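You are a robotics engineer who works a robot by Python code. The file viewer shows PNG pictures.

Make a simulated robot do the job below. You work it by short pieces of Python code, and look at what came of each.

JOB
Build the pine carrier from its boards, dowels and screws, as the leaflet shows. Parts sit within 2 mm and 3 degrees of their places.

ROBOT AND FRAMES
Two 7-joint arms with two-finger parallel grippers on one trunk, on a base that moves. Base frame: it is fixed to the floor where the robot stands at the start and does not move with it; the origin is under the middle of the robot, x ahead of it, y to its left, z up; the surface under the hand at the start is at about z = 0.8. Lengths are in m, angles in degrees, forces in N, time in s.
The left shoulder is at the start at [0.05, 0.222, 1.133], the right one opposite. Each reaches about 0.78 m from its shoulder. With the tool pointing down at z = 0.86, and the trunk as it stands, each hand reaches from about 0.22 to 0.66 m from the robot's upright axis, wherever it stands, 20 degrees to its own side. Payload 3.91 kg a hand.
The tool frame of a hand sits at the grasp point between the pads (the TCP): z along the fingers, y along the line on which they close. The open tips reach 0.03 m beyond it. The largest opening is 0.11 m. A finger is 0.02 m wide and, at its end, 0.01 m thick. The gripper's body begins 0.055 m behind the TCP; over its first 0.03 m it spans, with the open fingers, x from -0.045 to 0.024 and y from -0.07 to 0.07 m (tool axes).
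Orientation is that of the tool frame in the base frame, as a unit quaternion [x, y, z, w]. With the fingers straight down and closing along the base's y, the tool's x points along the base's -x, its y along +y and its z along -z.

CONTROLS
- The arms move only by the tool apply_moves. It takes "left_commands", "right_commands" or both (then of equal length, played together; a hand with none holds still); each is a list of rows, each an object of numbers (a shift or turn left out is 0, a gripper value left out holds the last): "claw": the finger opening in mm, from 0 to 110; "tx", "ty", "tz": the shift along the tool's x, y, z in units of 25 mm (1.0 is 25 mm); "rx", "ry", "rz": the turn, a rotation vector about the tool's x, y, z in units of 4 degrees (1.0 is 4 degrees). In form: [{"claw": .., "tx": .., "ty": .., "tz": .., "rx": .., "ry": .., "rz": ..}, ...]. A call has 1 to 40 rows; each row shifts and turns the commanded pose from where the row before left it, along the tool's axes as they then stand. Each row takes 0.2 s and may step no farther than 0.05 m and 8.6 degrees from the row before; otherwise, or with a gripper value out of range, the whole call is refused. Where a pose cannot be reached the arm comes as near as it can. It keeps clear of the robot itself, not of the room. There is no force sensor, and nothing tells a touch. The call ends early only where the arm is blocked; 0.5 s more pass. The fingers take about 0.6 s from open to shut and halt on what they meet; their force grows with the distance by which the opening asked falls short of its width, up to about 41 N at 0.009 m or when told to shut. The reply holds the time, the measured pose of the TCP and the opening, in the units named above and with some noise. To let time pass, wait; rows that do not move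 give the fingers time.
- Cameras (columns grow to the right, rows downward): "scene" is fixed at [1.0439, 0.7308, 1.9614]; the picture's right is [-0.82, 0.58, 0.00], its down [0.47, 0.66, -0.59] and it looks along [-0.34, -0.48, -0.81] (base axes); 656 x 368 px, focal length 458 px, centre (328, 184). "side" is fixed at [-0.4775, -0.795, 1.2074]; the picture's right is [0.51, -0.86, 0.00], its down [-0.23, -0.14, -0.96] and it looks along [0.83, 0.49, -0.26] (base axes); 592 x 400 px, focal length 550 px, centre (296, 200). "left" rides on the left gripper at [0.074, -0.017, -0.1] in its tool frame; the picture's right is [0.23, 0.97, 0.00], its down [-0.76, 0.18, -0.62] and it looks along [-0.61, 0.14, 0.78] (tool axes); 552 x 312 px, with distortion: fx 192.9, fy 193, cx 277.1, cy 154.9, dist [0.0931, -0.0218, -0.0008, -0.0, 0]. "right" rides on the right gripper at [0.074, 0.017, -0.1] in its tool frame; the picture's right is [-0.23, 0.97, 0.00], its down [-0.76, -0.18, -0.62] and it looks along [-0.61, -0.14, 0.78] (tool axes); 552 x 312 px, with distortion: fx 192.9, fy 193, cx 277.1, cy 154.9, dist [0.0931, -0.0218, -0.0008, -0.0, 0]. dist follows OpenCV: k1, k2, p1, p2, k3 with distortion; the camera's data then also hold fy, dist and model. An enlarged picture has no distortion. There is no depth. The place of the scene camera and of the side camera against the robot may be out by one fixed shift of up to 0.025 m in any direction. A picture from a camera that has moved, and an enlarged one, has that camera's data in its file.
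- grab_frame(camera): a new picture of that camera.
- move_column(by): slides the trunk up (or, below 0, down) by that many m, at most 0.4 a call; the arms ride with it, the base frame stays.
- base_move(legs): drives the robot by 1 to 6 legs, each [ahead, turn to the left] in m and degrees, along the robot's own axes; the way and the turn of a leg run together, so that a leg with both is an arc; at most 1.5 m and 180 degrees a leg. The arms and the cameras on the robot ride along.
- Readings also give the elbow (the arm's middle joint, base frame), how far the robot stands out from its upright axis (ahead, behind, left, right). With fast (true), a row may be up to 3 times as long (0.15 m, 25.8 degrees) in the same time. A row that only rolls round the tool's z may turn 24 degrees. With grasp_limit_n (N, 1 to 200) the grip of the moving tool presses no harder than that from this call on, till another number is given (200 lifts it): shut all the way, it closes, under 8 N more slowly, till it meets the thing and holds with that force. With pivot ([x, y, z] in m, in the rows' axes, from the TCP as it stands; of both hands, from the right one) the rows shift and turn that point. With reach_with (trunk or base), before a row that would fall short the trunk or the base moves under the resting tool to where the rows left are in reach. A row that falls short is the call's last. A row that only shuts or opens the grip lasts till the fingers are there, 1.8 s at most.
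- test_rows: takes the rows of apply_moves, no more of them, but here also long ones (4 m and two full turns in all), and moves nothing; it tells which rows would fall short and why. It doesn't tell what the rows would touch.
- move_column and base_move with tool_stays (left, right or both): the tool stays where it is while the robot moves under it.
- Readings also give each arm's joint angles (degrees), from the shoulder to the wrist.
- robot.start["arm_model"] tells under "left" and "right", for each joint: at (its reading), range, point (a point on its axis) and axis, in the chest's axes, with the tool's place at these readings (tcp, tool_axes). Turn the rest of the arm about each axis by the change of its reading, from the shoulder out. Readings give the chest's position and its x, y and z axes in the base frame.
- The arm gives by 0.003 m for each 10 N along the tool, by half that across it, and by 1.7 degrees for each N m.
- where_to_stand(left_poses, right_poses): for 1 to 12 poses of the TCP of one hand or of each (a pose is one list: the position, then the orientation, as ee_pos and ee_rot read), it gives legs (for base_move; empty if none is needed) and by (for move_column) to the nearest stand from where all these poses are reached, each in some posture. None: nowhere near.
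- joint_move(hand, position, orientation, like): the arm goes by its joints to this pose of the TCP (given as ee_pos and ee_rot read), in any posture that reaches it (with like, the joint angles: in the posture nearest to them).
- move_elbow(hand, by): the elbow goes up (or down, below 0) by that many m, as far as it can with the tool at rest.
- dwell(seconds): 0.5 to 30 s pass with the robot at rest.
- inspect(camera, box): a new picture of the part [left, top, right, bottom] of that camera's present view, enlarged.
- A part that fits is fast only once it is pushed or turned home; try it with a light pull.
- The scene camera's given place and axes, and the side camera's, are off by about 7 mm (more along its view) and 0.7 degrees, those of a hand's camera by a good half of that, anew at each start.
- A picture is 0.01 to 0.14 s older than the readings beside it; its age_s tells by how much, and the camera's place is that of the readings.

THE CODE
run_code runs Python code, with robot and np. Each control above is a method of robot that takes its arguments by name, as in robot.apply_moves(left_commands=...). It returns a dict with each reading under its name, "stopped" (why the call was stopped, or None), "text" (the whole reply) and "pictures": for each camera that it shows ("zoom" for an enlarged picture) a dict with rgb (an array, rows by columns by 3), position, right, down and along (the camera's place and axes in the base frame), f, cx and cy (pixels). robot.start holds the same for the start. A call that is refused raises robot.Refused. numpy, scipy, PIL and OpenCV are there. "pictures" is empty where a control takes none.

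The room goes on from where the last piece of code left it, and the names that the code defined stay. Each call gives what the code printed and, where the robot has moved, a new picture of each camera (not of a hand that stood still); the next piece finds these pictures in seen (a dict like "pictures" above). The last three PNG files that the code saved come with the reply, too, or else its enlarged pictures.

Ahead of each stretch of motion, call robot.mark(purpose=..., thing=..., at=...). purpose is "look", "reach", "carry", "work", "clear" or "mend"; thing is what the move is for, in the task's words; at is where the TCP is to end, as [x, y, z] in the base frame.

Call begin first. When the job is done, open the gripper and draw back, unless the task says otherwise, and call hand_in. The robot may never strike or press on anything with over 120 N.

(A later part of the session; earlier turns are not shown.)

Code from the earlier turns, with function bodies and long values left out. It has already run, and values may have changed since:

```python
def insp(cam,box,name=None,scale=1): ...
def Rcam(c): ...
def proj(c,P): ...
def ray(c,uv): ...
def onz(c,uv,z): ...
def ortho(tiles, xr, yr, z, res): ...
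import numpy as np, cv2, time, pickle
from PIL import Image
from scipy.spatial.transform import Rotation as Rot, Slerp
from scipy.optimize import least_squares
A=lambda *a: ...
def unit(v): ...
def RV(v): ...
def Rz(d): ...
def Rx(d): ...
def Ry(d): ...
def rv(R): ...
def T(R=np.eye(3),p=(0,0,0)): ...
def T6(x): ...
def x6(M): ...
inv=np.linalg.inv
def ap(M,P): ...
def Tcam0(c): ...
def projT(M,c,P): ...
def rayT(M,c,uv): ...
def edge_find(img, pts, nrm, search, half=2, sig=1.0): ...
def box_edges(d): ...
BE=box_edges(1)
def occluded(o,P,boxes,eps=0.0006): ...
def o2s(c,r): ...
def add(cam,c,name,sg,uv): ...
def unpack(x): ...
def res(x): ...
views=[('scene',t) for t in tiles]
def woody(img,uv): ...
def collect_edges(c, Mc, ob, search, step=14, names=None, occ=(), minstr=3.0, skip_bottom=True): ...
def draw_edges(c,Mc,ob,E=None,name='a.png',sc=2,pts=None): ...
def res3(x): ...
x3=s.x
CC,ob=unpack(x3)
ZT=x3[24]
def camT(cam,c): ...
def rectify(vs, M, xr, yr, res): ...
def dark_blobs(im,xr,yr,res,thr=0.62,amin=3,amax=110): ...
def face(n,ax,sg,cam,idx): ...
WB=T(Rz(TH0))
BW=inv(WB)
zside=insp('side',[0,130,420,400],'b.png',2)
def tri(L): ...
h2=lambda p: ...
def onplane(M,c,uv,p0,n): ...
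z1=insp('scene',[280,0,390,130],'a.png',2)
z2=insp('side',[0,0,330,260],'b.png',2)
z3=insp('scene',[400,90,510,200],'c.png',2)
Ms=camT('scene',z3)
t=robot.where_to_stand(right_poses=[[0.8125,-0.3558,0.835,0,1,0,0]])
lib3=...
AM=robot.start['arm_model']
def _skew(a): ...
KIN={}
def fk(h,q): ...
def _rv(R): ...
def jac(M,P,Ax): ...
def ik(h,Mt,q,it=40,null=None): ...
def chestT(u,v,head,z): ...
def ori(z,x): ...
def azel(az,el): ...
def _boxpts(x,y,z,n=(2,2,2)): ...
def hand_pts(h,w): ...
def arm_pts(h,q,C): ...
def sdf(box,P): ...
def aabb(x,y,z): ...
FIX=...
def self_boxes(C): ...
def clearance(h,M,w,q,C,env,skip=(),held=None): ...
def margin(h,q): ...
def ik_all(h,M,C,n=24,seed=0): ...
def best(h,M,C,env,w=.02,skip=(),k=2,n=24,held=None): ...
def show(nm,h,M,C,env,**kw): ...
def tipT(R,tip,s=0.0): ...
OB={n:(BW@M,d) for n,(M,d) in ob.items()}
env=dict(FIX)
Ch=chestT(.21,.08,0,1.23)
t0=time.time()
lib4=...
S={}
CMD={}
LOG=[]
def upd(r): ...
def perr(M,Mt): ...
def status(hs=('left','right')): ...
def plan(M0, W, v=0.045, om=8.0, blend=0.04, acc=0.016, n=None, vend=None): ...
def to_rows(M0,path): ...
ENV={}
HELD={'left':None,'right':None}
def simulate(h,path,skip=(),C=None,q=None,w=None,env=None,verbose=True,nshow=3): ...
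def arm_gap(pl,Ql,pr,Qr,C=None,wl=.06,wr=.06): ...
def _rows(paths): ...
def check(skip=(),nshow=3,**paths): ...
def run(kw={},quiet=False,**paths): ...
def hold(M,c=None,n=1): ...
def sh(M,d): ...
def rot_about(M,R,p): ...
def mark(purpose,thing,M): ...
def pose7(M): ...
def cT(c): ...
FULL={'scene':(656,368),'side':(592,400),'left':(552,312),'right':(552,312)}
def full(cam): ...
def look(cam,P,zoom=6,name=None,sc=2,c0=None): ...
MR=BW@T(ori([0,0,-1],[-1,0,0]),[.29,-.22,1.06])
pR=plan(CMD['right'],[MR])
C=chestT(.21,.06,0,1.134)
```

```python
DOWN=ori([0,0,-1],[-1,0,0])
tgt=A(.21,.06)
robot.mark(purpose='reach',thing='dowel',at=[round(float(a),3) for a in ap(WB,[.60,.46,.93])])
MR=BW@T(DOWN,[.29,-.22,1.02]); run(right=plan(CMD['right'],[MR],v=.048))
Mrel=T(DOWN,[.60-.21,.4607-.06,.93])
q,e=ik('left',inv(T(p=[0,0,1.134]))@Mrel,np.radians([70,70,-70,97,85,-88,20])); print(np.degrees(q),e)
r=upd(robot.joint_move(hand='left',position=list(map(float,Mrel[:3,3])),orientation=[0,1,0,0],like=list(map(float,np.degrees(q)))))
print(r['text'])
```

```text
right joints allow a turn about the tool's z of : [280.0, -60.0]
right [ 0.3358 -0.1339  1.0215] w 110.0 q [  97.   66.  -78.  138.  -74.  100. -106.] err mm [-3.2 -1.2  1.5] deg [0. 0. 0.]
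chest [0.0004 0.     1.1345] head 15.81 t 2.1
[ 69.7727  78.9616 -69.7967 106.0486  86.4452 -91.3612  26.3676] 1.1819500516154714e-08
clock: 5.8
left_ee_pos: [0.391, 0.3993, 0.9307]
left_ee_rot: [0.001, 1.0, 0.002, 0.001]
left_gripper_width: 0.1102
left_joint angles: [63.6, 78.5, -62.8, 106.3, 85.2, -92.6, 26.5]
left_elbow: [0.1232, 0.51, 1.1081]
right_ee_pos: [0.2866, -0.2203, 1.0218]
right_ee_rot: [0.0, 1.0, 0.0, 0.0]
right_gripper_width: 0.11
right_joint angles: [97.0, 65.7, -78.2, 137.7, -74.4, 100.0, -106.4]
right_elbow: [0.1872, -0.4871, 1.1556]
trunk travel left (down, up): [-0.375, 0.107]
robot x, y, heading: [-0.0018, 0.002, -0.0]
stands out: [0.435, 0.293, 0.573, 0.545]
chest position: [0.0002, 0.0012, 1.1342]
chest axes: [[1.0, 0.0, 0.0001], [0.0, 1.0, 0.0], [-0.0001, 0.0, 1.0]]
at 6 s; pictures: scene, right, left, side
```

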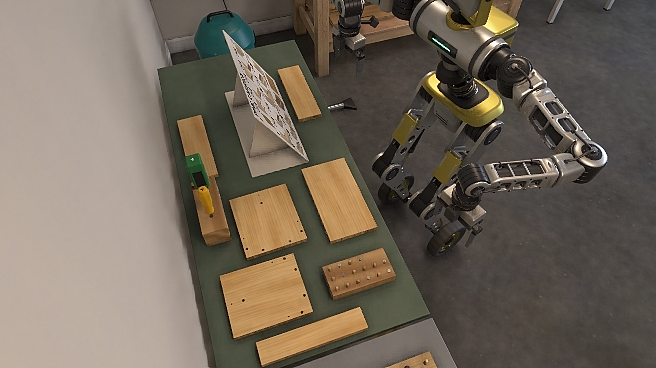

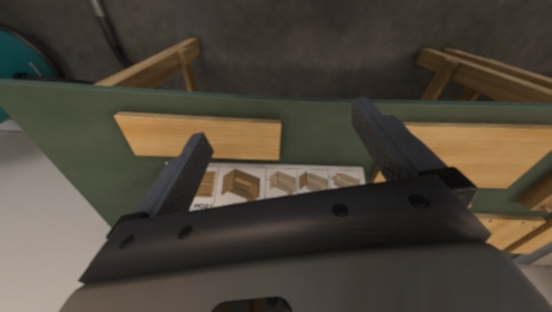

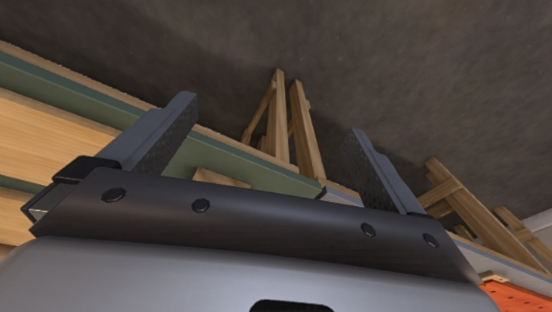

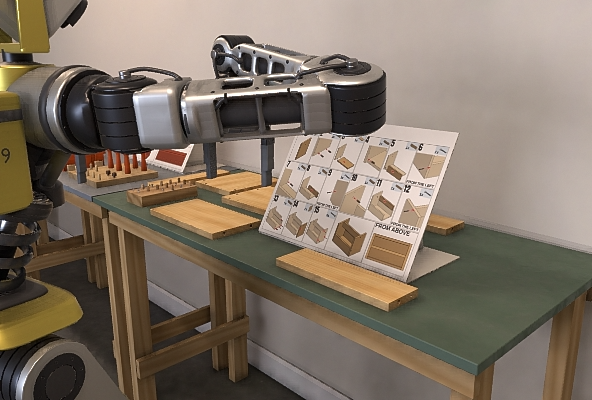

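```python
lib5=r'''
def grip_boxes(h,M=None,w=None,pad=0.002):
    M=S[h] if M is None else M; w=S[h+'w'] if w is None else w
    B=[(M@T(p=[0,0,-.08]),A(.054,.15,.054)+2*pad)]
    for sg in (-1,1):
        B.append((M@T(p=[0,sg*(w/2+.005),.018]),A(.02,.01,.024)+2*pad)); B.append((M@T(p=[0,sg*(w/2+.009),-.024]),A(.022,.018,.064)+2*pad))
    return B
def arm_boxes(h):
    M,P,Ax=fk(h,S[h+'q']); P=ap(S['C'],P); B=[]
    for a,b,r in ((P[1],P[3],.065),(P[3],P[5],.06),(P[5],ap(S[h],[0,0,-.1]),.052)):
        z=unit(b-a); B.append((T(ori(z,[.3,.2,.9] if abs(z[2])<.8 else [1,0,0]),(a+b)/2),A(2*r,2*r,np.linalg.norm(b-a)+(2*r if r>.055 else 0))))
    B.append((S[h]@T(p=[.07,0,-.118]),A(.075,.08,.045))); B.append((S[h]@T(p=[-.04,0,-.085]),A(.036,.04,.06)))
    return B
def occluders(cam):
    B=[FIX[k] for k in ('sheet','gusset','holder','yellow','driver')]
    for h in ('left','right'):
        B+=grip_boxes(h)
        if h!=cam: B+=arm_boxes(h)
    return B
def tiles_for(cam,objs,zoom=3,maxn=6,minpts=6):
    c0=full(cam); Mc=cT(c0); W_,H_=FULL[cam]; w,h=W_/zoom,H_/zoom; occ=occluders(cam); P=[]
    for n in objs:
        M,d=OB[n]
        for p0,p1,n1,n2 in BE: P.append(ap(M,(p0+(p1-p0)*np.linspace(0,1,max(3,int(np.abs((p1-p0)@d)/.012)))[:,None])*d))
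    P=np.vstack(P); q=(P-Mc[:3,3])@Mc[:3,:3]; P=P[(q[:,2]>.03)&(np.hypot(q[:,0],q[:,1])<1.45*q[:,2])]
    if not len(P): return []
    P=P[~occluded(Mc[:3,3],P,occ+list(OB.values()))]; uv=projT(Mc,c0,P); uv=uv[(uv[:,0]>3)&(uv[:,0]<W_-3)&(uv[:,1]>3)&(uv[:,1]<H_-3)]; out=[]
    while len(uv)>=minpts and len(out)<maxn:
        bb=(0,)
        for x in np.linspace(0,W_-w,30):
            kx=(uv[:,0]>x+2)&(uv[:,0]<x+w-2)
            if kx.sum()<=bb[0]: continue
            for y in np.linspace(0,H_-h,30):
                k=kx&(uv[:,1]>y+2)&(uv[:,1]<y+h-2)
                if k.sum()>bb[0]: bb=(k.sum(),x,y,k)
        if bb[0]<minpts: break
        z=dict(insp(cam,[bb[1],bb[2],bb[1]+w,bb[2]+h])); z['cam']=cam; z['t']=S['clock']; z['occ']=occ; out.append(z); uv=uv[~bb[3]]
    return out
'''
open('/workdir/lib5.py','w').write(lib5); exec(lib5)
CAL=[]
for cam,c in views:
    c=dict(c); c['cam']=cam; c['t']=0.0; c['occ']=[]; CAL.append(c)
for h in ('left','right'):
    L=tiles_for(h,list(OB),maxn=4); print(h,len(L)); CAL+=L
    p=full(h); print(inv(S[h])@BW@Tcam0(p))
r=upd(robot.base_move(legs=[[0.16,0],[0.058,-15.8]])); print(r['text'])
CMD['left']=S['left'].copy(); CMD['right']=S['right'].copy(); status()
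Image.fromarray(CAL[-1]['rgb']).save('a.png')
```

```text
left 1
[[ 0.2283 -0.7607 -0.6076  0.0757]
 [ 0.9736  0.1791  0.1415 -0.0181]
 [ 0.0012 -0.6239  0.7815 -0.0984]
 [ 0.      0.      0.      1.    ]]
right 2
[[-0.2273 -0.7614 -0.6072  0.0728]
 [ 0.9738 -0.1784 -0.1409  0.0173]
 [-0.0011 -0.6233  0.782  -0.0986]
 [ 0.      0.      0.      1.    ]]
clock: 8.4
left_ee_pos: [0.7046, 0.2693, 0.9301]
left_ee_rot: [0.139, 0.99, 0.001, 0.002]
left_gripper_width: 0.1102
left_joint angles: [63.6, 78.4, -62.7, 106.1, 85.3, -92.6, 26.4]
left_elbow: [0.478, 0.4458, 1.1073]
right_ee_pos: [0.4346, -0.2979, 1.0214]
right_ee_rot: [0.139, 0.99, 0.0, 0.0]
right_gripper_width: 0.11
right_joint angles: [97.0, 65.7, -78.1, 137.6, -74.4, 100.0, -106.4]
right_elbow: [0.2681, -0.5257, 1.1557]
trunk travel left (down, up): [-0.376, 0.106]
robot x, y, heading: [0.2188, -0.0082, -16.0]
stands out: [0.436, 0.293, 0.573, 0.545]
chest position: [0.2197, -0.007, 1.1343]
chest axes: [[0.9613, -0.2757, -0.0002], [0.2757, 0.9613, 0.0001], [0.0001, -0.0002, 1.0]]
left [0.6046 0.4511 0.9301] w 110.2 q [ 64.  78. -63. 106.  85. -93.  26.] err mm [0. 0. 0.] deg [0. 0. 0.]
right [ 0.4993 -0.1682  1.0214] w 110.0 q [  97.   66.  -78.  138.  -74.  100. -106.] err mm [0. 0. 0.] deg [0. 0. 0.]
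chest [0.2133 0.0531 1.1343] head -0.19 t 8.4
at 8 s; pictures: scene, right, left, side, a.png
```

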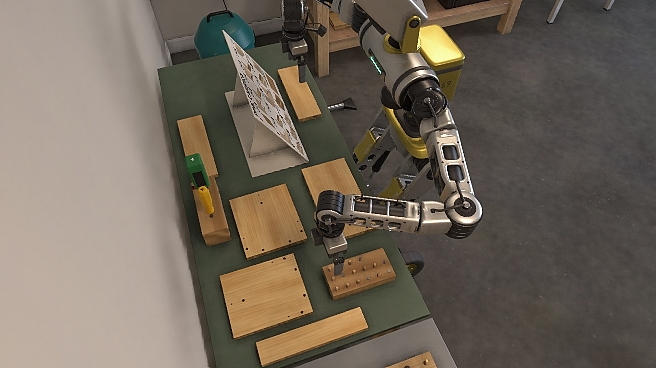

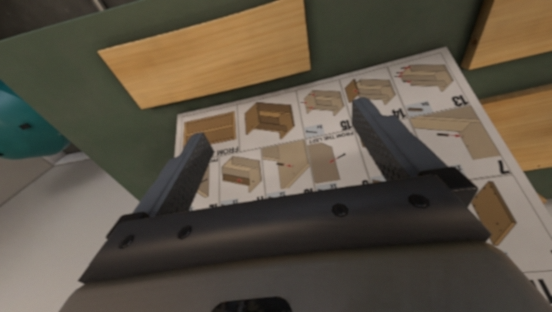

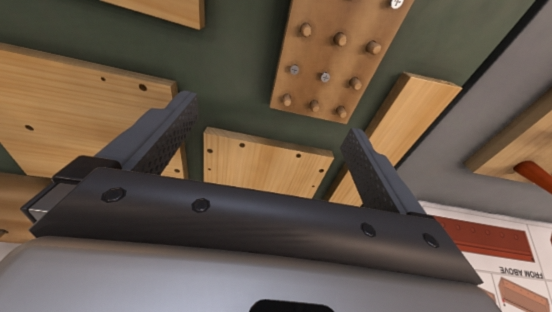

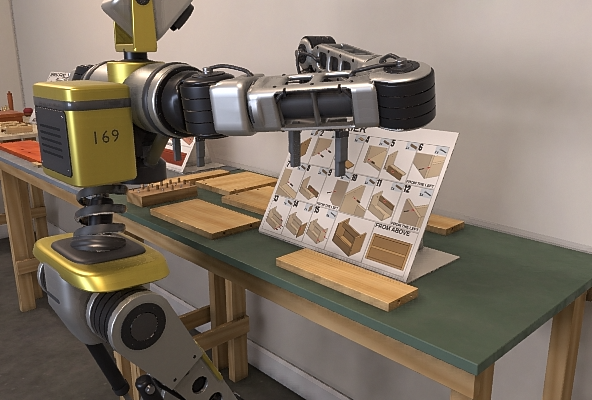

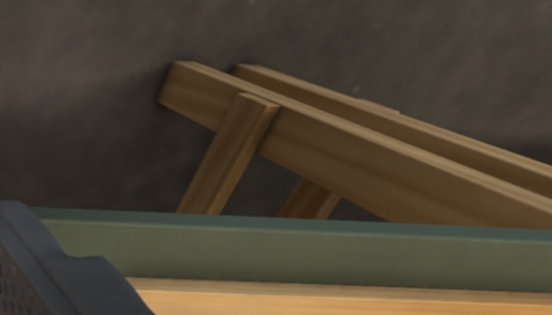

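```python
for h in ('left','right'):
    L=tiles_for(h,list(OB),maxn=6); print(h,len(L)); CAL+=L
    p=full(h); print(h,(inv(S[h])@BW@Tcam0(p))[:3,3])
lib6=r'''
NAMES=['F','S1','S2','E1','E2','H','B']; CAMS=['scene','side','left','right']
PRI=np.r_[[.015]*3,[.008]*3,[.015]*3,[.008]*3,[.0025]*3,[.004]*3,[.0025]*3,[.004]*3]
def cal_unpack(x):
    cc={k:x[6*i:6*i+6] for i,k in enumerate(CAMS)}; zt=x[24]; FW,SW,HW,TH,HT,BH=x[25:31]
    dm={'F':[FW,.28,TH],'S1':[SW,.28,TH],'S2':[SW,.28,TH],'E1':[.18,.21,TH],'E2':[.21,.18,TH],'H':[.28,HW,HT],'B':[.18,.09,BH]}
    ob={n:(T(Rz(x[33+3*i]),[x[31+3*i],x[32+3*i],zt+dm[n][2]/2]),A(dm[n])) for i,n in enumerate(NAMES)}
    return cc,ob
def calibrate(x,CAL,searches=(6,3),sig=(.002,.002),ref=False):
    global ZT
    keys=sorted({(c['cam'],c['t']) for c in CAL if c['cam'] in ('left','right')}); n0=52
    x=np.r_[x[:n0],np.concatenate([CALOFF.get(k,np.zeros(6)) for k in keys])]
    def Mof(x,cc,c):
        M=BW@Tcam0(c)@T6(cc[c['cam']]); k=(c['cam'],c['t'])
        if k in keys: d=x[n0+6*keys.index(k):][:6]; M=T(RV(d[3:])@M[:3,:3],M[:3,3]+d[:3])
        return M
    for search in searches:
        cc,ob=cal_unpack(x); ZT=x[24]; EE=[]
        for c in CAL:
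            if ref or 'E' not in c or c.get('Es',99)>search:
                c['E']=collect_edges(c,Mof(x,cc,c),{k:v for k,v in ob.items() if k in c.get('objs',NAMES)},search,occ=c['occ'],skip_bottom=False); c['Es']=search
        def f(x):
            cc,ob=cal_unpack(x); r=[x[:24]/PRI,x[n0:]/np.tile(np.r_[[sig[0]]*3,[sig[1]]*3],len(keys)),[(x[24]-.8)/.003]]
            for c in CAL:
                if not c['E']: continue
                P=np.vstack([ap(ob[n][0],Pl*ob[n][1]) for n,Pl,q,nr in c['E']]); q=np.vstack([e[2] for e in c['E']]); nr=np.vstack([e[3] for e in c['E']])
                e=((projT(Mof(x,cc,c),c,P)-q)*nr).sum(1)/0.6
                r.append(np.sign(e)*np.sqrt(np.log1p(e*e)))
            return np.concatenate(r)
        s=least_squares(f,x,x_scale='jac',max_nfev=25); x=s.x
        for i,k in enumerate(keys): CALOFF[k]=x[n0+6*i:][:6]
    print('n',len(s.fun),'med px',np.median(np.abs(s.fun))*.6,'cost',s.cost)
    cc,ob=cal_unpack(x); print(x[:24].reshape(4,6)*1e3); print(x[24:31]*1e3)
    for k in keys: print(k,(CALOFF[k]*1e3).round(1),sum(len(e[2]) for c in CAL if (c['cam'],c['t'])==k for e in c['E']))
    return x[:n0],cc,ob
'''
open('/workdir/lib6.py','w').write(lib6); exec(lib6); CALOFF={}
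xc=np.r_[x3[:24],x3[24],.146,.0837,.057,.016,.018,.031,np.concatenate([np.r_[OB[n][0][:2,3],np.degrees(rv(OB[n][0][:3,:3]))[2]] for n in NAMES])]
t0=time.time()
xc,cc,obn=calibrate(xc,CAL,searches=(10,6,3),ref=True); print(time.time()-t0)
for n in NAMES: print(n,obn[n][0][:3,3],np.degrees(rv(obn[n][0][:3,:3]))[2].round(2))
c=[c for c in CAL if c['cam']=='left' and c['t']>8][0]
d=CALOFF[('left',c['t'])]; M=BW@Tcam0(c)@T6(cc['left']); M=T(RV(d[3:])@M[:3,:3],M[:3,3]+d[:3]); draw_edges(c,M,obn,c['E'],'a.png');
```

```text
left 4
left [ 0.0737 -0.0187 -0.0997]
right 3
right [ 0.0741  0.0166 -0.0998]
n 3309 med px 0.13598761570863635 cost 373.1482012550029
[[  5.0986 -14.8329  -3.3477   4.2402  -0.4858   0.6134]
 [  0.7803 -10.8149  -8.2138  -0.6838  -1.7438   3.3407]
 [  1.7144   1.0537   1.0045  -6.2837  -4.6585  -5.2128]
 [ -0.9574  -0.2924  -0.0045  -1.319   -1.3368   2.0307]]
[799.8168 146.2642  83.7634  57.4442  15.6019  17.2055  30.6954]
('left', 0.0) [ 1.3  0.5 -1.9  0.3 -0.8  1.3] 396
('left', 5.8) [-2.5 -0.   3.9 -0.8  1.1 -0.4] 41
('left', 8.4) [ 1.7  0.4 -2.1 -0.8 -2.3 -0.6] 317
('right', 0.0) [-1.7  0.1 -0.4 -0.3 -3.4  0.2] 423
('right', 5.8) [ 1.2 -0.4  0.9 -1.2  3.6  0.5] 115
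('right', 8.4) [ 0.3 -0.3 -0.6  1.3 -0.9 -1.3] 144
116.50387930870056
F [0.503  0.2316 0.8076] 0.03
S1 [ 0.4753 -0.2637  0.8076] -0.09
S2 [ 0.8773 -0.1198  0.8076] 0.94
E1 [0.7281 0.2362 0.8076] 1.25
E2 [0.7933 0.4618 0.8076] -0.11
H [0.7094 0.61   0.8084] -0.08
B [0.537  0.4919 0.8152] -0.09
at 8 s; pictures: a.png
```

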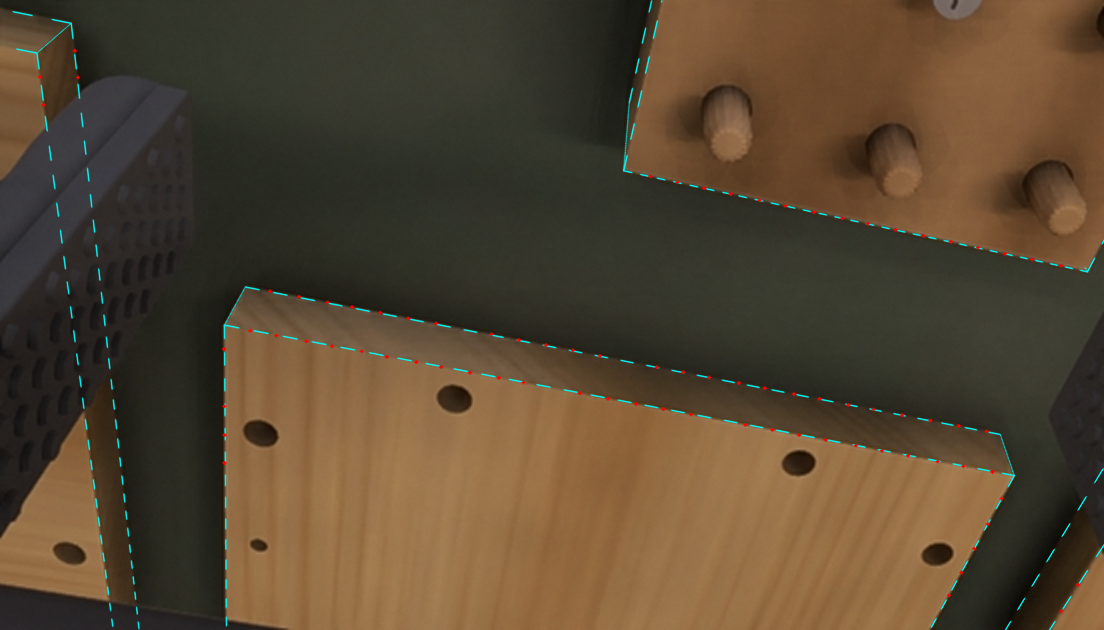

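```python
CC=cc; OB=obn; ENV.update({k:v for k,v in OB.items() if k!='B'})
def mount0(h):
    s=-1 if h=='left' else 1
    al=unit([-.6072,-s*.1410,.7820]); rt=unit([-s*.2268,.9739,0]); rt=unit(rt-al*(rt@al))
    return T(np.c_[rt,np.cross(al,rt),al],[.0742,s*.0175,-.0996])
MT={h:mount0(h)@T6(CC[h]) for h in ('left','right')}
FZ={}
for h,nm in (('left','a.png'),('right','b.png')):
    c0=full(h); ims=[]; FZ[h]=[]
    for sg in (-1,1):
        uv=projT(MT[h],c0,[0,sg*.057,.008])[0]
        z=dict(insp(h,[uv[0]-70,uv[1]-40,uv[0]+70,uv[1]+40])); FZ[h].append(z)
        w=S[h+'w']/2; P=np.array([[a,sg*w,b] for a in (-.01,.01) for b in (.03,.02,.01,0)])
        ims.append(draw_edges(z,MT[h],{},None,None,2,P))
    Image.fromarray(np.vstack(ims)).save(nm)
```

```text
at 8 s; pictures: a.png, b.png
```

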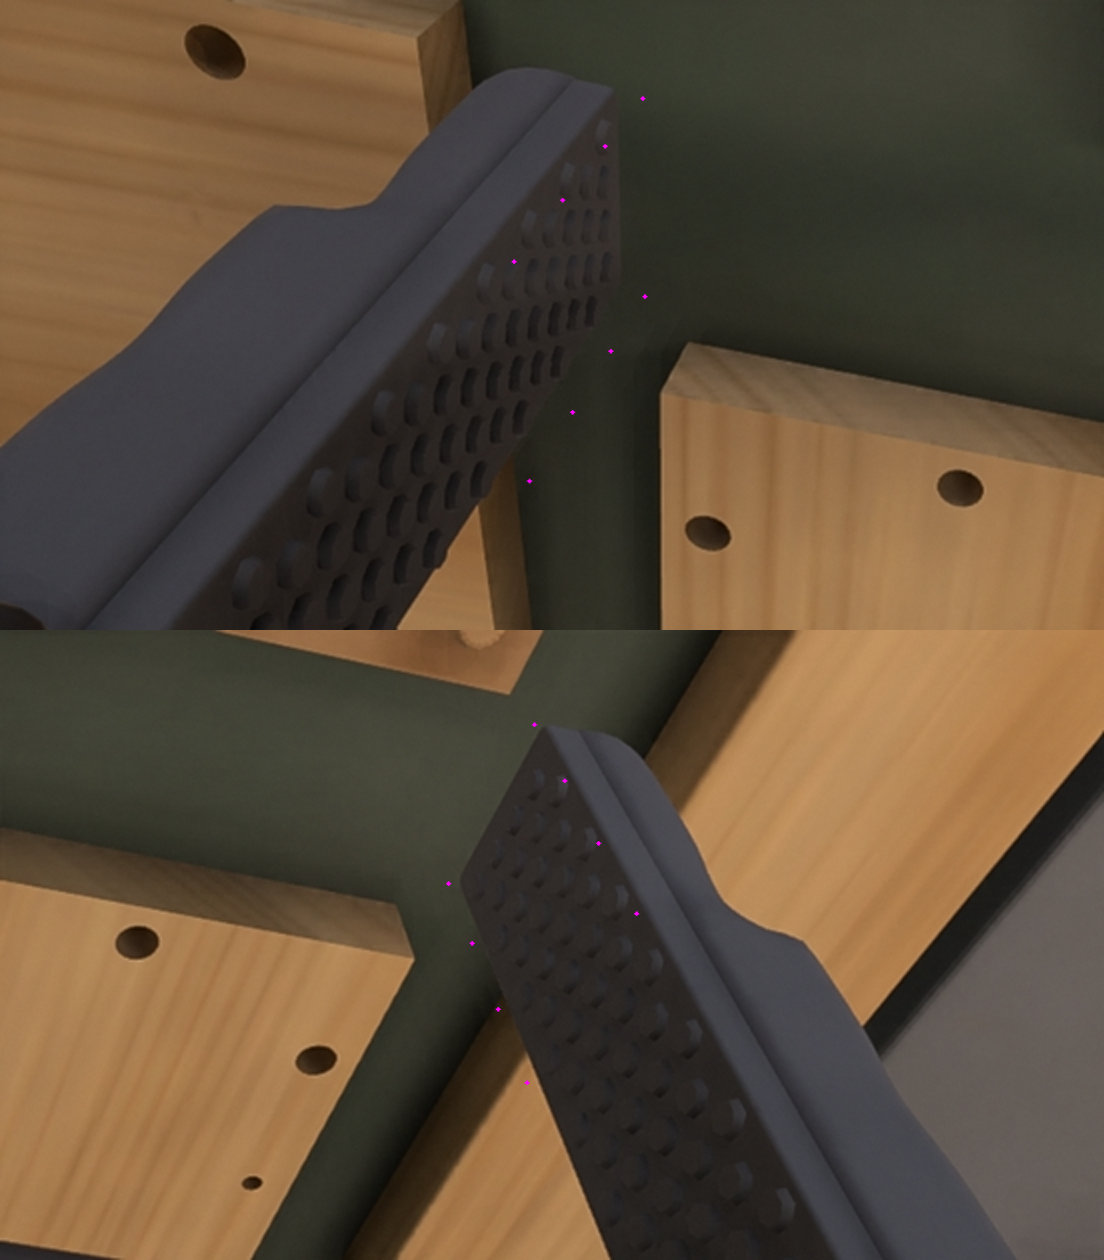

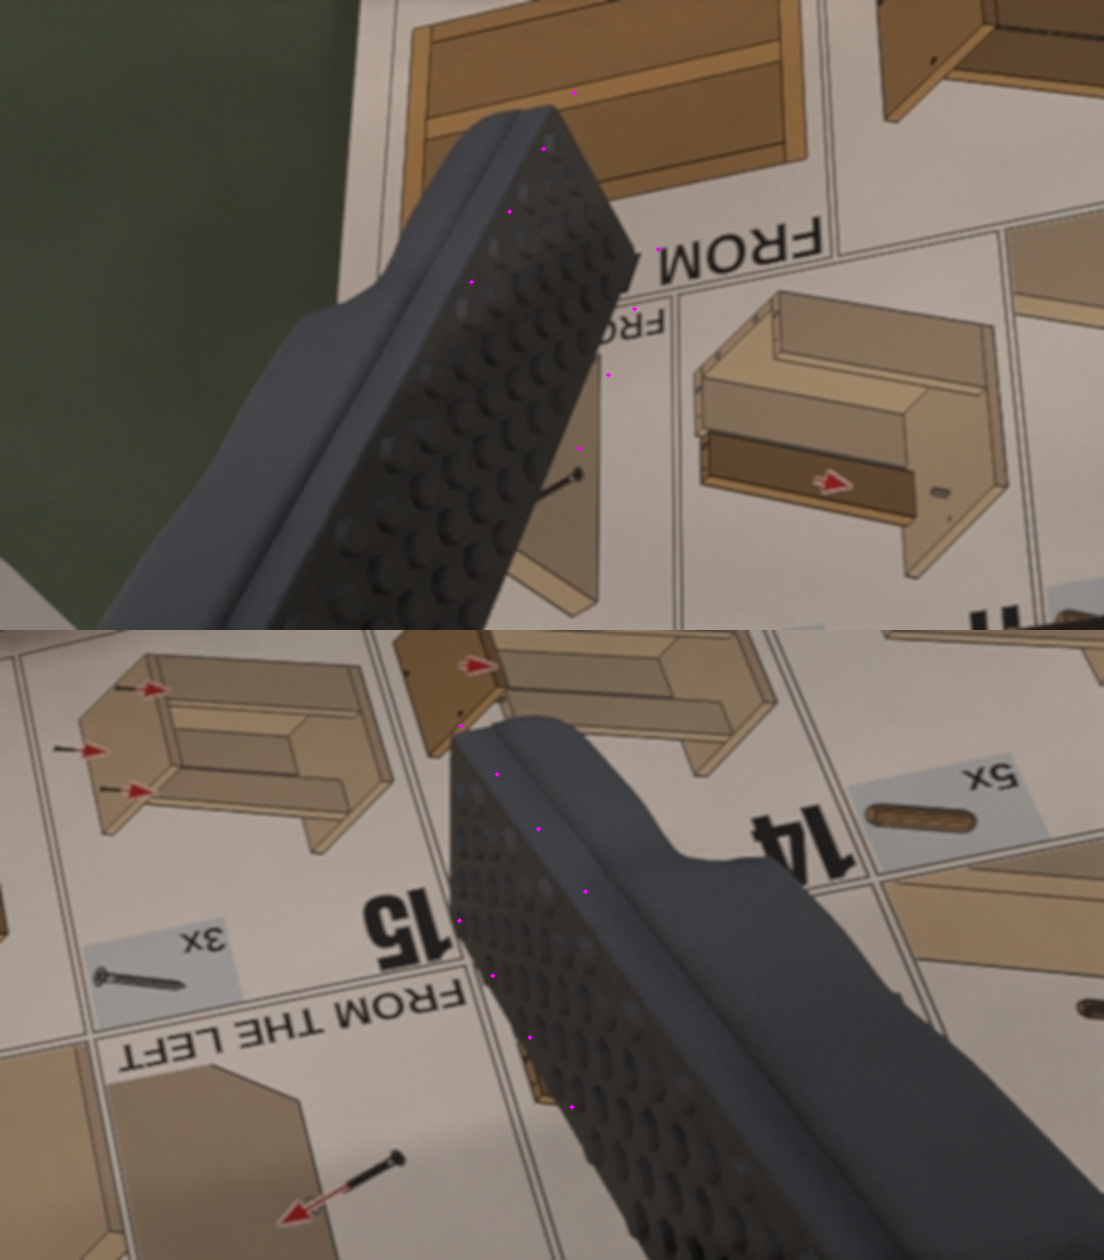

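```python
fo={'left':[dict(nc=(613,89),fc=(619,283),ne=(170,626),fe=(408,626)),dict(nc=(545,726-630),fc=(459,884-630),ne=(838,1258-630),fe=(608,1258-630))],
    'right':[dict(nc=(553,105),fc=(636,253),ne=(268,626),fe=(484,626)),dict(nc=(453,737-630),fc=(450,912-630),ne=(858,1258-630),fe=(640,1240-630))]}
def ff(x):
    a,b,c=x[12:15]; r=[[(a-.01)/.0005,(b-.0005)/.0005,(c-.03)/.0003]]
    for i,h in enumerate(('left','right')):
        M=MT[h]@T6(x[6*i:6*i+6]); r.append(x[6*i:6*i+6]/np.r_[[.003]*3,[.002]*3])
        for z,sg,o in zip(FZ[h],(-1,1),fo[h]):
            y=sg*(.055+b)
            for k,e,xx in (('nc','ne',a),('fc','fe',-a)):
                p=projT(M,z,[[xx,y,c],[xx,y,-.01]]); r.append((p[0]-h2(o[k]))/1.0)
                t=unit(p[1]-p[0]); dd=h2(o[e])-p[0]; r.append([(t[0]*dd[1]-t[1]*dd[0])/2.5])
    return np.concatenate(r)
s=least_squares(ff,np.r_[np.zeros(12),.01,.0005,.03],x_scale=.001); print(s.x*1e3); print(s.fun.round(1))
MTF={h:MT[h]@T6(s.x[6*i:6*i+6]) for i,h in enumerate(('left','right'))}
for h in MTF: print(h,MT[h][:3,3]*1e3,MTF[h][:3,3]*1e3)
lib7=r'''
def edge_res(c,Mc,ob,E):
    if not E: return np.zeros(0)
    P=np.vstack([ap(ob[n][0],Pl*ob[n][1]) for n,Pl,q,nr in E]); q=np.vstack([e[2] for e in E]); nr=np.vstack([e[3] for e in E])
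    return ((projT(Mc,c,P)-q)*nr).sum(1)
def rob(e): return np.sign(e)*np.sqrt(np.log1p(e*e))
def dT(M,d): return T(RV(d[3:])@M[:3,:3],M[:3,3]+d[:3])
def locate(h,objs,zoom=3,maxn=4,searches=(12,6,3),name=None,V=None,sig=(.003,.003),M0=None):
    # true tool pose of hand h from the known boards in its camera
    V=V or tiles_for(h,objs,zoom,maxn); M0=S[h] if M0 is None else M0; d=np.zeros(6)
    for search in searches:
        for c in V: c['E']=collect_edges(c,dT(M0,d)@MTF[h],OB,search,names=objs,occ=c['occ'],skip_bottom=False,step=10)
        f=lambda d:np.concatenate([d/np.r_[[sig[0]]*3,[sig[1]]*3]]+[rob(edge_res(c,dT(M0,d)@MTF[h],OB,c['E'])/(0.2*search)) for c in V])
        s=least_squares(f,d,x_scale=.001); d=s.x
    e=np.concatenate([edge_res(c,dT(M0,d)@MTF[h],OB,c['E']) for c in V]); sd=np.sqrt(np.diag(inv(s.jac.T@s.jac)))
    print('locate',h,'seen-read mm',(d[:3]*1e3).round(2),'deg',np.degrees(d[3:]).round(2),'n',len(e),'med %.2f'%np.median(np.abs(e)),'sd',(sd*1e3).round(2))
    M=dT(M0,d)
    if name: Image.fromarray(np.vstack([draw_edges(c,M@MTF[h],OB,c['E'],None,2) for c in V[:2]])).save(name)
    S[h+'true']=M; S[h+'V']=V
    return M
def lookt(h,P,zoom=6,M=None):
    # zoom of a hand camera at bench point(s) P, M = true tool pose
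    c0=S[h+'pic']; Mc=(S[h] if M is None else M)@MTF[h]; uv=projT(Mc,c0,P).mean(0); W_,H_=FULL[h]; w,hh=W_/zoom,H_/zoom
    x=np.clip(uv[0]-w/2,0,W_-w); y=np.clip(uv[1]-hh/2,0,H_-hh)
    z=dict(insp(h,[x,y,x+w,y+hh])); z['cam']=h; z['t']=S['clock']; z['M']=Mc; return z
def circle(p,n,r,k=40):
    R=ori(n,[.31,.2,.93] if abs(unit(n)[2])<.8 else [1,0,0]); a=np.linspace(0,2*np.pi,k,endpoint=False)
    return A(p)+r*(np.outer(np.cos(a),R[:,0])+np.outer(np.sin(a),R[:,1]))
def overlay(c,curves,Mc=None,sc=2,name=None,cols=((0,255,255),(255,0,255),(255,255,0),(0,255,0))):
    Mc=Mc if Mc is not None else (c['M'] if 'M' in c else cT(c))
    im=cv2.resize(c['rgb'],None,fx=sc,fy=sc,interpolation=cv2.INTER_CUBIC)
    for i,P in enumerate(curves):
        for q in projT(Mc,c,P):
            if np.abs(q).max()<5000: cv2.circle(im,(int(((q[0]+.5)*sc-.5)*16),int(((q[1]+.5)*sc-.5)*16)),16,cols[i%len(cols)],-1,cv2.LINE_AA,4)
    if name: Image.fromarray(im).save(name)
    return im
def save(name,*ims):
    w=max(i.shape[1] for i in ims); Image.fromarray(np.vstack([np.pad(i,((0,0),(0,w-i.shape[1]),(0,0))) for i in ims])).save(name)
'''
open('/workdir/lib7.py','w').write(lib7); exec(lib7)
Mt=locate('left',NAMES); locate('right',NAMES)
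def slot(i,j,z=0): return ap(OB['B'][0],[.075-.03*i,.03-.03*j,OB['B'][1][2]/2+z])
z=lookt('left',slot(0,2,.008),6,Mt)
overlay(z,[np.vstack([circle(slot(i,j),[0,0,1],.0042) for i in range(3) for j in range(3)]),np.vstack([circle(slot(i,j,.015),[0,0,1],.003) for i in range(3) for j in range(3)])],name='a.png');
```

```text
[ 0.387  -0.1476  2.9735 -0.65    0.9979 -1.264   1.1183 -0.2933 -0.0838  0.9446  1.6824  2.7325  9.5241  0.7936 29.9747]
[-1.   0.6 -0.1  0.1 -0.   1.  -0.3  0.5 -0.6  0.8  0.9 -0.  -0.1  0.7 -2.4 -0.2  0.5 -0.4  0.5 -1.5  0.9  0.4 -0.1 -0.   0.5  0.8  1.4  0.4 -0.6 -0.1 -0.
 -0.3 -0.3 -0.4 -2.3 -2.2  1.   2.8  1.2]
left [ 73.176  -15.5017 -99.4708] [ 71.5531 -14.7426 -97.0619]
right [ 74.6424  16.62   -99.4209] [ 74.6603  17.7731 -99.3039]
locate left seen-read mm [ 0.63 -1.7   0.45] deg [-0.05 -0.03 -0.08] n 486 med 0.10 sd [0.06 0.04 0.04 0.31 0.5  0.13]
locate right seen-read mm [ 0.53 -2.68 -0.13] deg [-0.15 -0.07 -0.03] n 200 med 0.06 sd [0.3  0.14 0.06 0.45 1.36 0.21]
at 8 s; pictures: a.png
```

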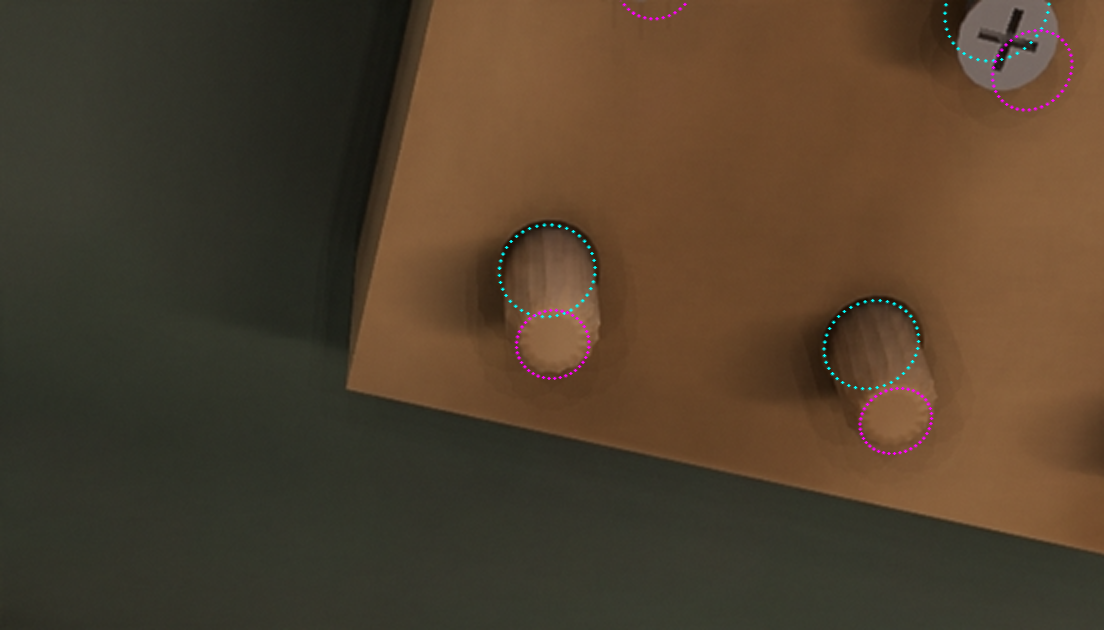

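```python
def rebase(h,M=None): CMD[h]=(S[h+'true'] if M is None else M).copy()
rebase('left')
G=tipT(DOWN,slot(0,2,.0025))
mark('reach','dowel',G)
p=plan(CMD['left'],[(sh(G,[0,0,.035]),20),G],blend=.015,acc=.01,v=.02)
check(left=p,skip=(('tip','pins'),('finger','pins')))
run(left=p)
Mt=locate('left',['B','E1','E2','H','F'])
print('true-cmd',perr(Mt,G))
z=lookt('left',slot(0,2,.008),4,Mt)
overlay(z,[circle(slot(0,2),[0,0,1],.0042),circle(slot(0,2,.0148),[0,0,1],.003),ap(Mt,[[a,sg*(S['leftw']/2+.0008),.03] for a in (-.0095,0,.0095) for sg in (-1,1)])],name='a.png');
```

```text
left 5 rows; ik err 0.0 mm; limit margin (24, 6, 0); q end [ 57.  76. -67. 101.  81. -83.  24.] clear [(2, 'tip', 'block', 4), (33, 'tip', 'bench', 4), (69, 'tip', 'E2', 4)]
arm gap (0.448, 'upper', 'body', 3)
test_rows: every row is in reach 
left joints allow a turn about the tool's z of : [190.0, -150.0]
left [0.6112 0.4626 0.863 ] w 20.2 q [ 56.  76. -66. 101.  81. -83.  23.] err mm [-0.8  0.9 -0. ] deg [ 0.11  0.02 -0.17]
chest [0.2134 0.0532 1.1343] head -0.22 t 9.9
locate left seen-read mm [ 1.   -1.21  0.8 ] deg [-0.05 -0.12 -0.1 ] n 355 med 0.13 sd [0.03 0.02 0.02 0.18 0.53 0.11]
true-cmd (array([ 0.2435, -0.3298,  0.7892]), array([ 0.062 , -0.1085, -0.2786]))
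at 10 s; pictures: scene, left, side, a.png
```

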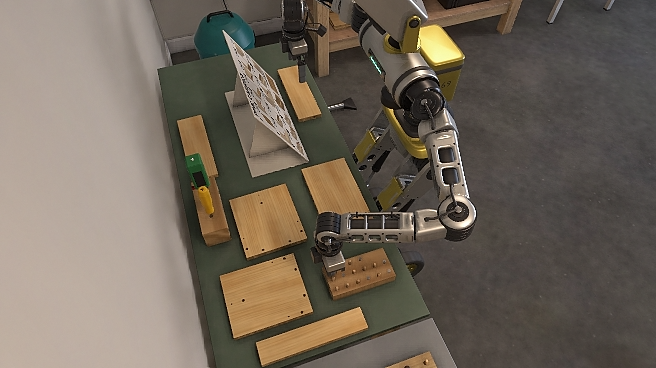

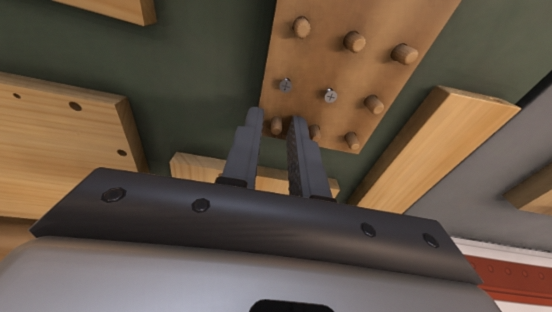

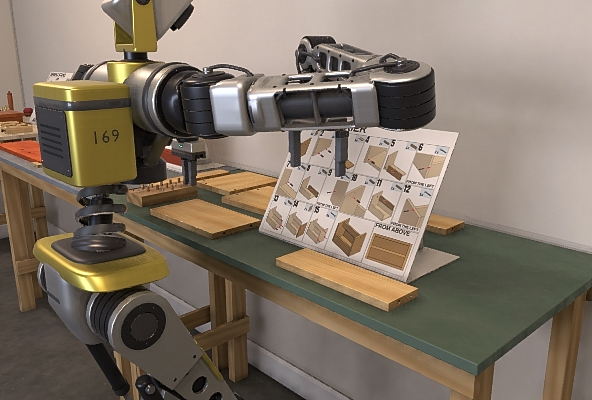

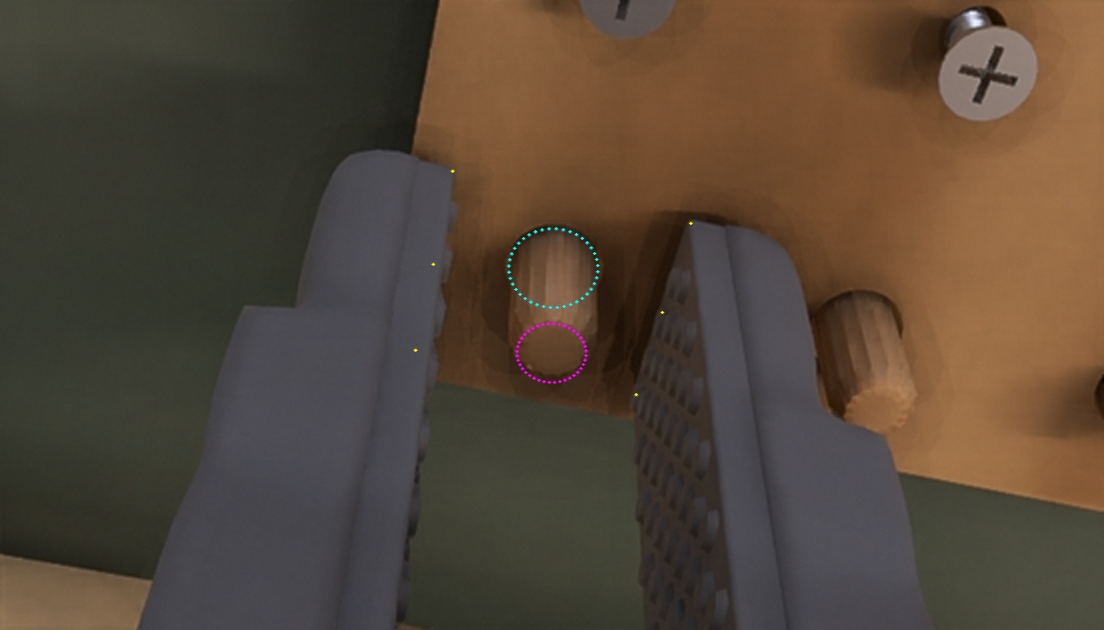

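```python
rebase('left'); Gtrue=Mt.copy()
# End A frame: x=a (across), y=h (up from bottom edge), z=n (out of inner face); origin at bottom edge middle on the inner face
EA=OB['E1'][0]@T(Rz(180),[0,.105,OB['E1'][1][2]/2])
hole=lambda a,h,n=0,E=None: ap(EA if E is None else E,[a,h,n])
print(hole(.04,.008),hole(-.04,.008))
G1=sh(Gtrue,[-.0002,.0003,-.0008])
mark('reach','dowel',G1)
run(left=hold(G1)+hold(G1,0))
Hv=tipT(DOWN,hole(.04,.008,.033))
mark('carry','dowel',Hv)
p=plan(CMD['left'],[sh(G1,[0,0,.05]),sh(Hv,[0,0,.03]),Hv],blend=.02,acc=.012)
check(left=p,skip=(('tip','pins'),('finger','pins')))
run(left=p)
Mt=locate('left',['B','E1','E2','H','F'])
print('true-cmd',perr(Mt,Hv))
z=lookt('left',hole(.04,.008,.018),5,Mt)
overlay(z,[circle(hole(.04,.008),[0,0,1],.004),ap(Mt,np.vstack([circle([0,0,.03-.0123],[0,0,1],.003),circle([0,0,.03+.0177-.0015],[0,0,1],.004)]))],name='a.png')
zz=look('scene',hole(.04,.008,.02)); overlay(zz,[circle(hole(.04,.008),[0,0,1],.004),ap(Mt,circle([0,0,.03+.0177-.0015],[0,0,1],.004))],name='b.png');
```

```text
[0.686  0.3323 0.8154] [0.766  0.3341 0.8154]
left joints allow a turn about the tool's z of : [190.0, -150.0]
left [0.612  0.4633 0.8627] w 6.3 q [ 56.  76. -66. 101.  81. -83.  23.] err mm [ 0.1  1.6 -0.3] deg [0.07 0.01 0.1 ]
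chest [0.2134 0.0532 1.1343] head -0.22 t 10.5
left 8 rows; ik err 0.0 mm; limit margin (18, 6, 5); q end [ 64.  52. -67.  93.  75. -94.  38.] clear [(13, 'tip', 'block', 0), (33, 'tip', 'E1', 7), (42, 'tip', 'E2', 7)]
arm gap (0.394, 'body', 'body', 6)
test_rows: every row is in reach 
left joints allow a turn about the tool's z of : [210.0, -140.0]
left [0.6855 0.3355 0.8757] w 6.3 q [ 64.  52. -66.  93.  74. -93.  38.] err mm [-0.5  3.2 -2.7] deg [ 0.15 -0.21  0.3 ]
chest [0.2122 0.0517 1.1372] head -0.22 t 12.6
locate left seen-read mm [ 0.68 -2.63  1.75] deg [-0.1   0.12 -0.03] n 323 med 0.12 sd [0.04 0.04 0.09 0.41 0.56 0.13]
true-cmd (array([ 0.2184,  0.5292, -0.9686]), array([ 0.0432, -0.0902,  0.2625]))
at 13 s; pictures: scene, left, side, a.png, b.png
```

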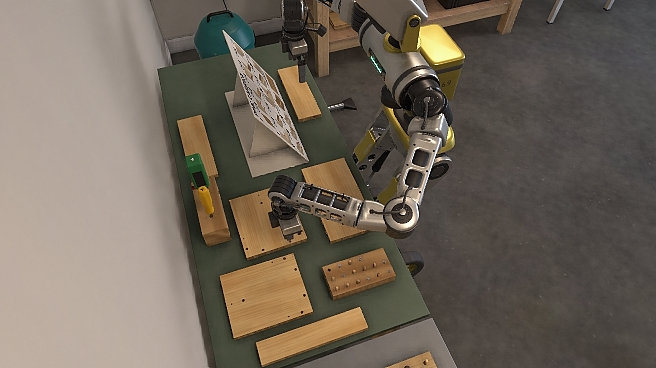

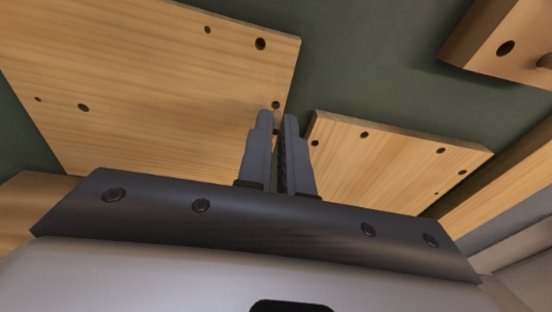

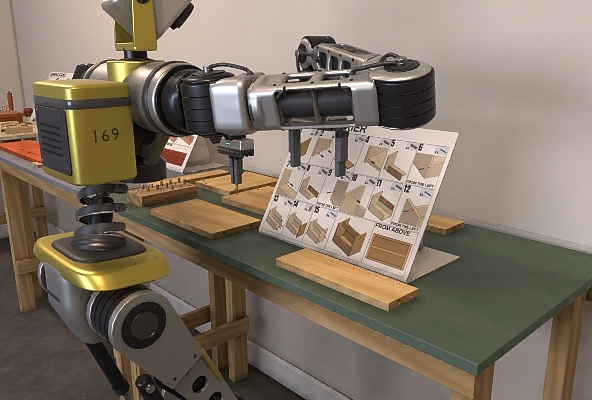

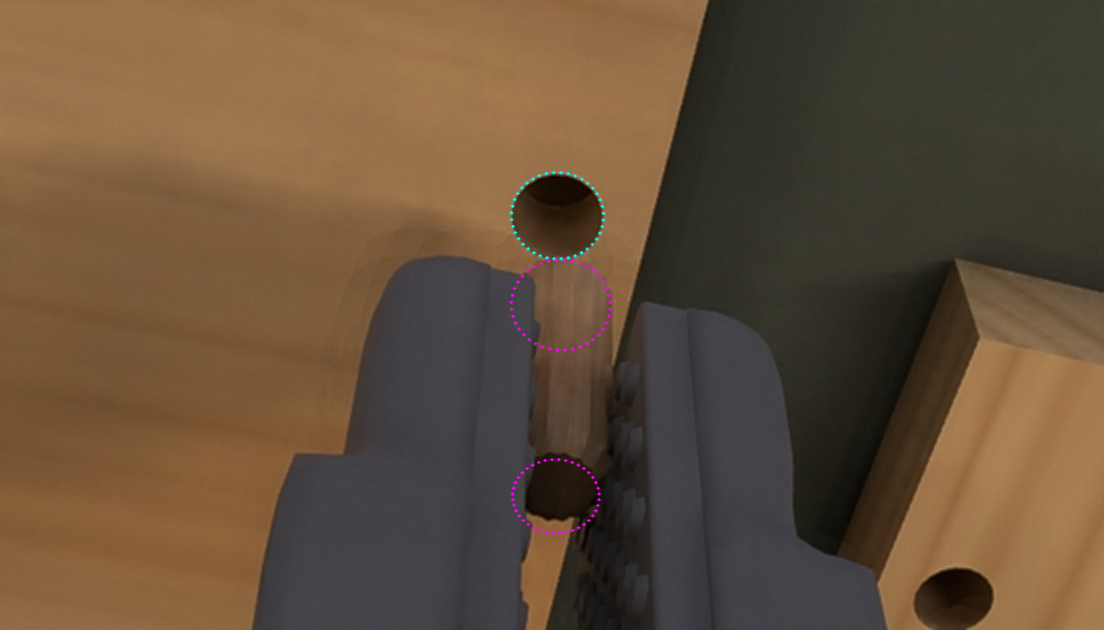

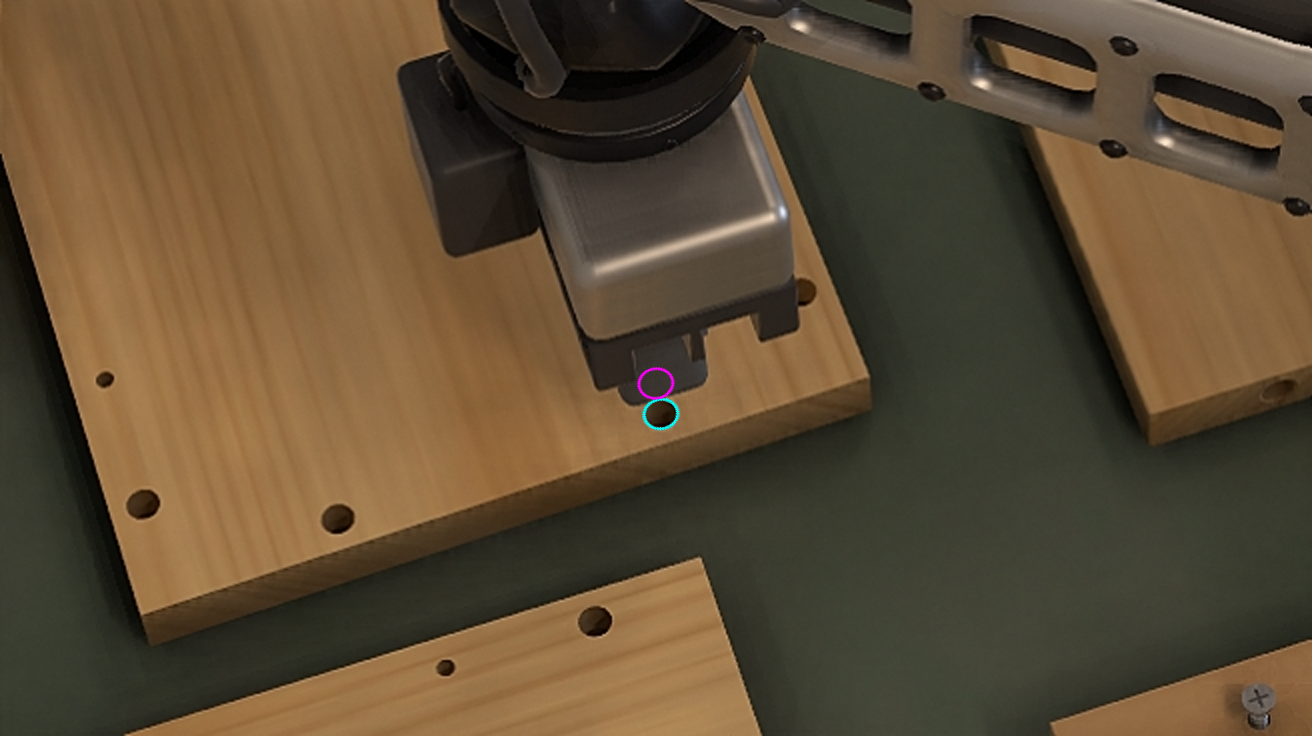

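```python
zz=look('side',hole(.04,.008,.02))
def crop(im,c,P,r=150,sc=2,Mc=None,up=2):
    Mc=Mc if Mc is not None else (c['M'] if 'M' in c else cT(c)); q=projT(Mc,c,P).mean(0)*sc; x,y=int(q[0]),int(q[1])
    im=np.pad(im,((r,r),(r,r),(0,0)))[max(y,0):max(y,0)+2*r,max(x,0):max(x,0)+2*r]
    return cv2.resize(im,None,fx=up,fy=up,interpolation=cv2.INTER_CUBIC)
im=overlay(zz,[circle(hole(.04,.008),[0,0,1],.004,12),ap(Mt,np.vstack([circle([0,0,.03+.0177-.0015],[0,0,1],.004,12),circle([0,0,.03],[0,0,1],.004,8)]))],sc=3)
save('a.png',crop(im,zz,hole(.04,.008,.02),200,3))
```

```text
at 13 s; pictures: a.png
```

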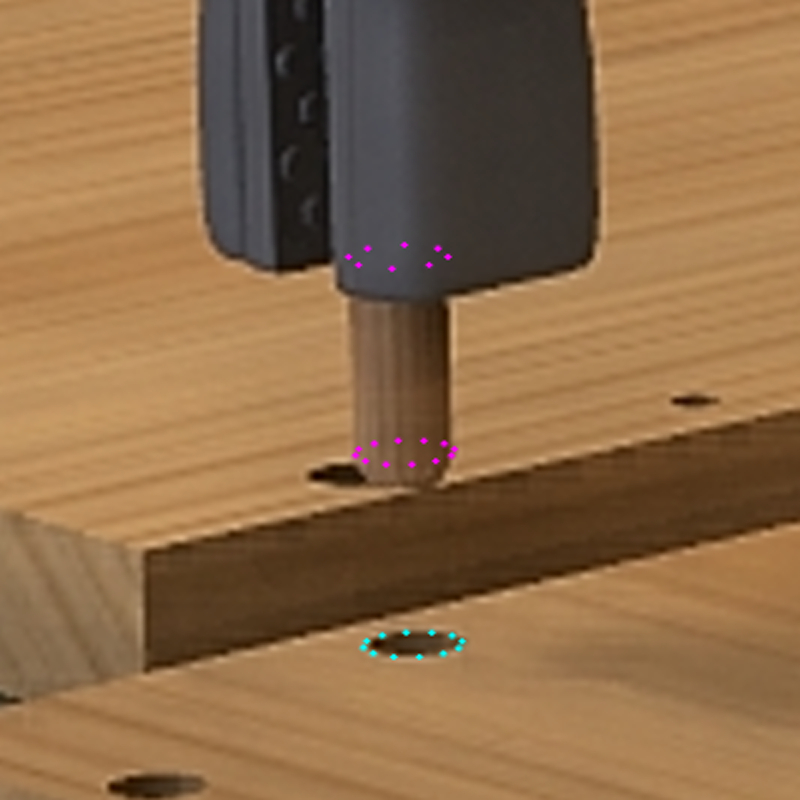

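```python
rebase('left')
DT=A(.0002,0,.0487)   # dowel tip in tool frame
def aim(R,ptool,P): return T(R,A(P)-R@A(ptool))
I1=aim(DOWN,DT,hole(.04,.008,.002)); I2=aim(DOWN,DT,hole(.04,.008,-.010))
mark('work','dowel',I2)
run(left=plan(CMD['left'],[I1],acc=.006)+plan(I1,[I2],v=.004,acc=.004))
Mt=locate('left',['B','E1','E2','H','F'],sig=(.005,.005),searches=(20,8,3))
print('true-cmd',perr(Mt,I2))
def dshow(Mt,P,n=A(0,0,1),h='left',name='a.png',cams=('side',),DT_=None):
    z=lookt(h,P+n*.01,6,Mt); cur=[circle(P,n,.004,16),circle(P+n*.020,n,.003,12)]
    ims=[crop(overlay(z,cur),z,P+n*.01,200,up=1.5)]
    for cam in cams:
        zz=look(cam,P+n*.01); ims.append(crop(overlay(zz,cur,sc=3),zz,P+n*.01,150,3))
    save(name,np.hstack(ims))
dshow(Mt,hole(.04,.008))
```

```text
left joints allow a turn about the tool's z of : [210.0, -150.0]
left [0.6857 0.3348 0.8578] w 6.3 q [ 62.  51. -67.  92.  73. -91.  38.] err mm [-0.5  2.5  3.7] deg [ 0.03 -0.23  0.3 ]
chest [0.2114 0.0518 1.136 ] head -0.21 t 14.1
locate left seen-read mm [ 0.74 -2.57  1.07] deg [-0.04  0.05 -0.12] n 332 med 0.24 sd [0.03 0.04 0.08 0.36 0.5  0.12]
true-cmd (array([ 0.2613, -0.0855,  4.7497]), array([-0.0074, -0.179 ,  0.1723]))
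at 14 s; pictures: scene, left, side, a.png
```

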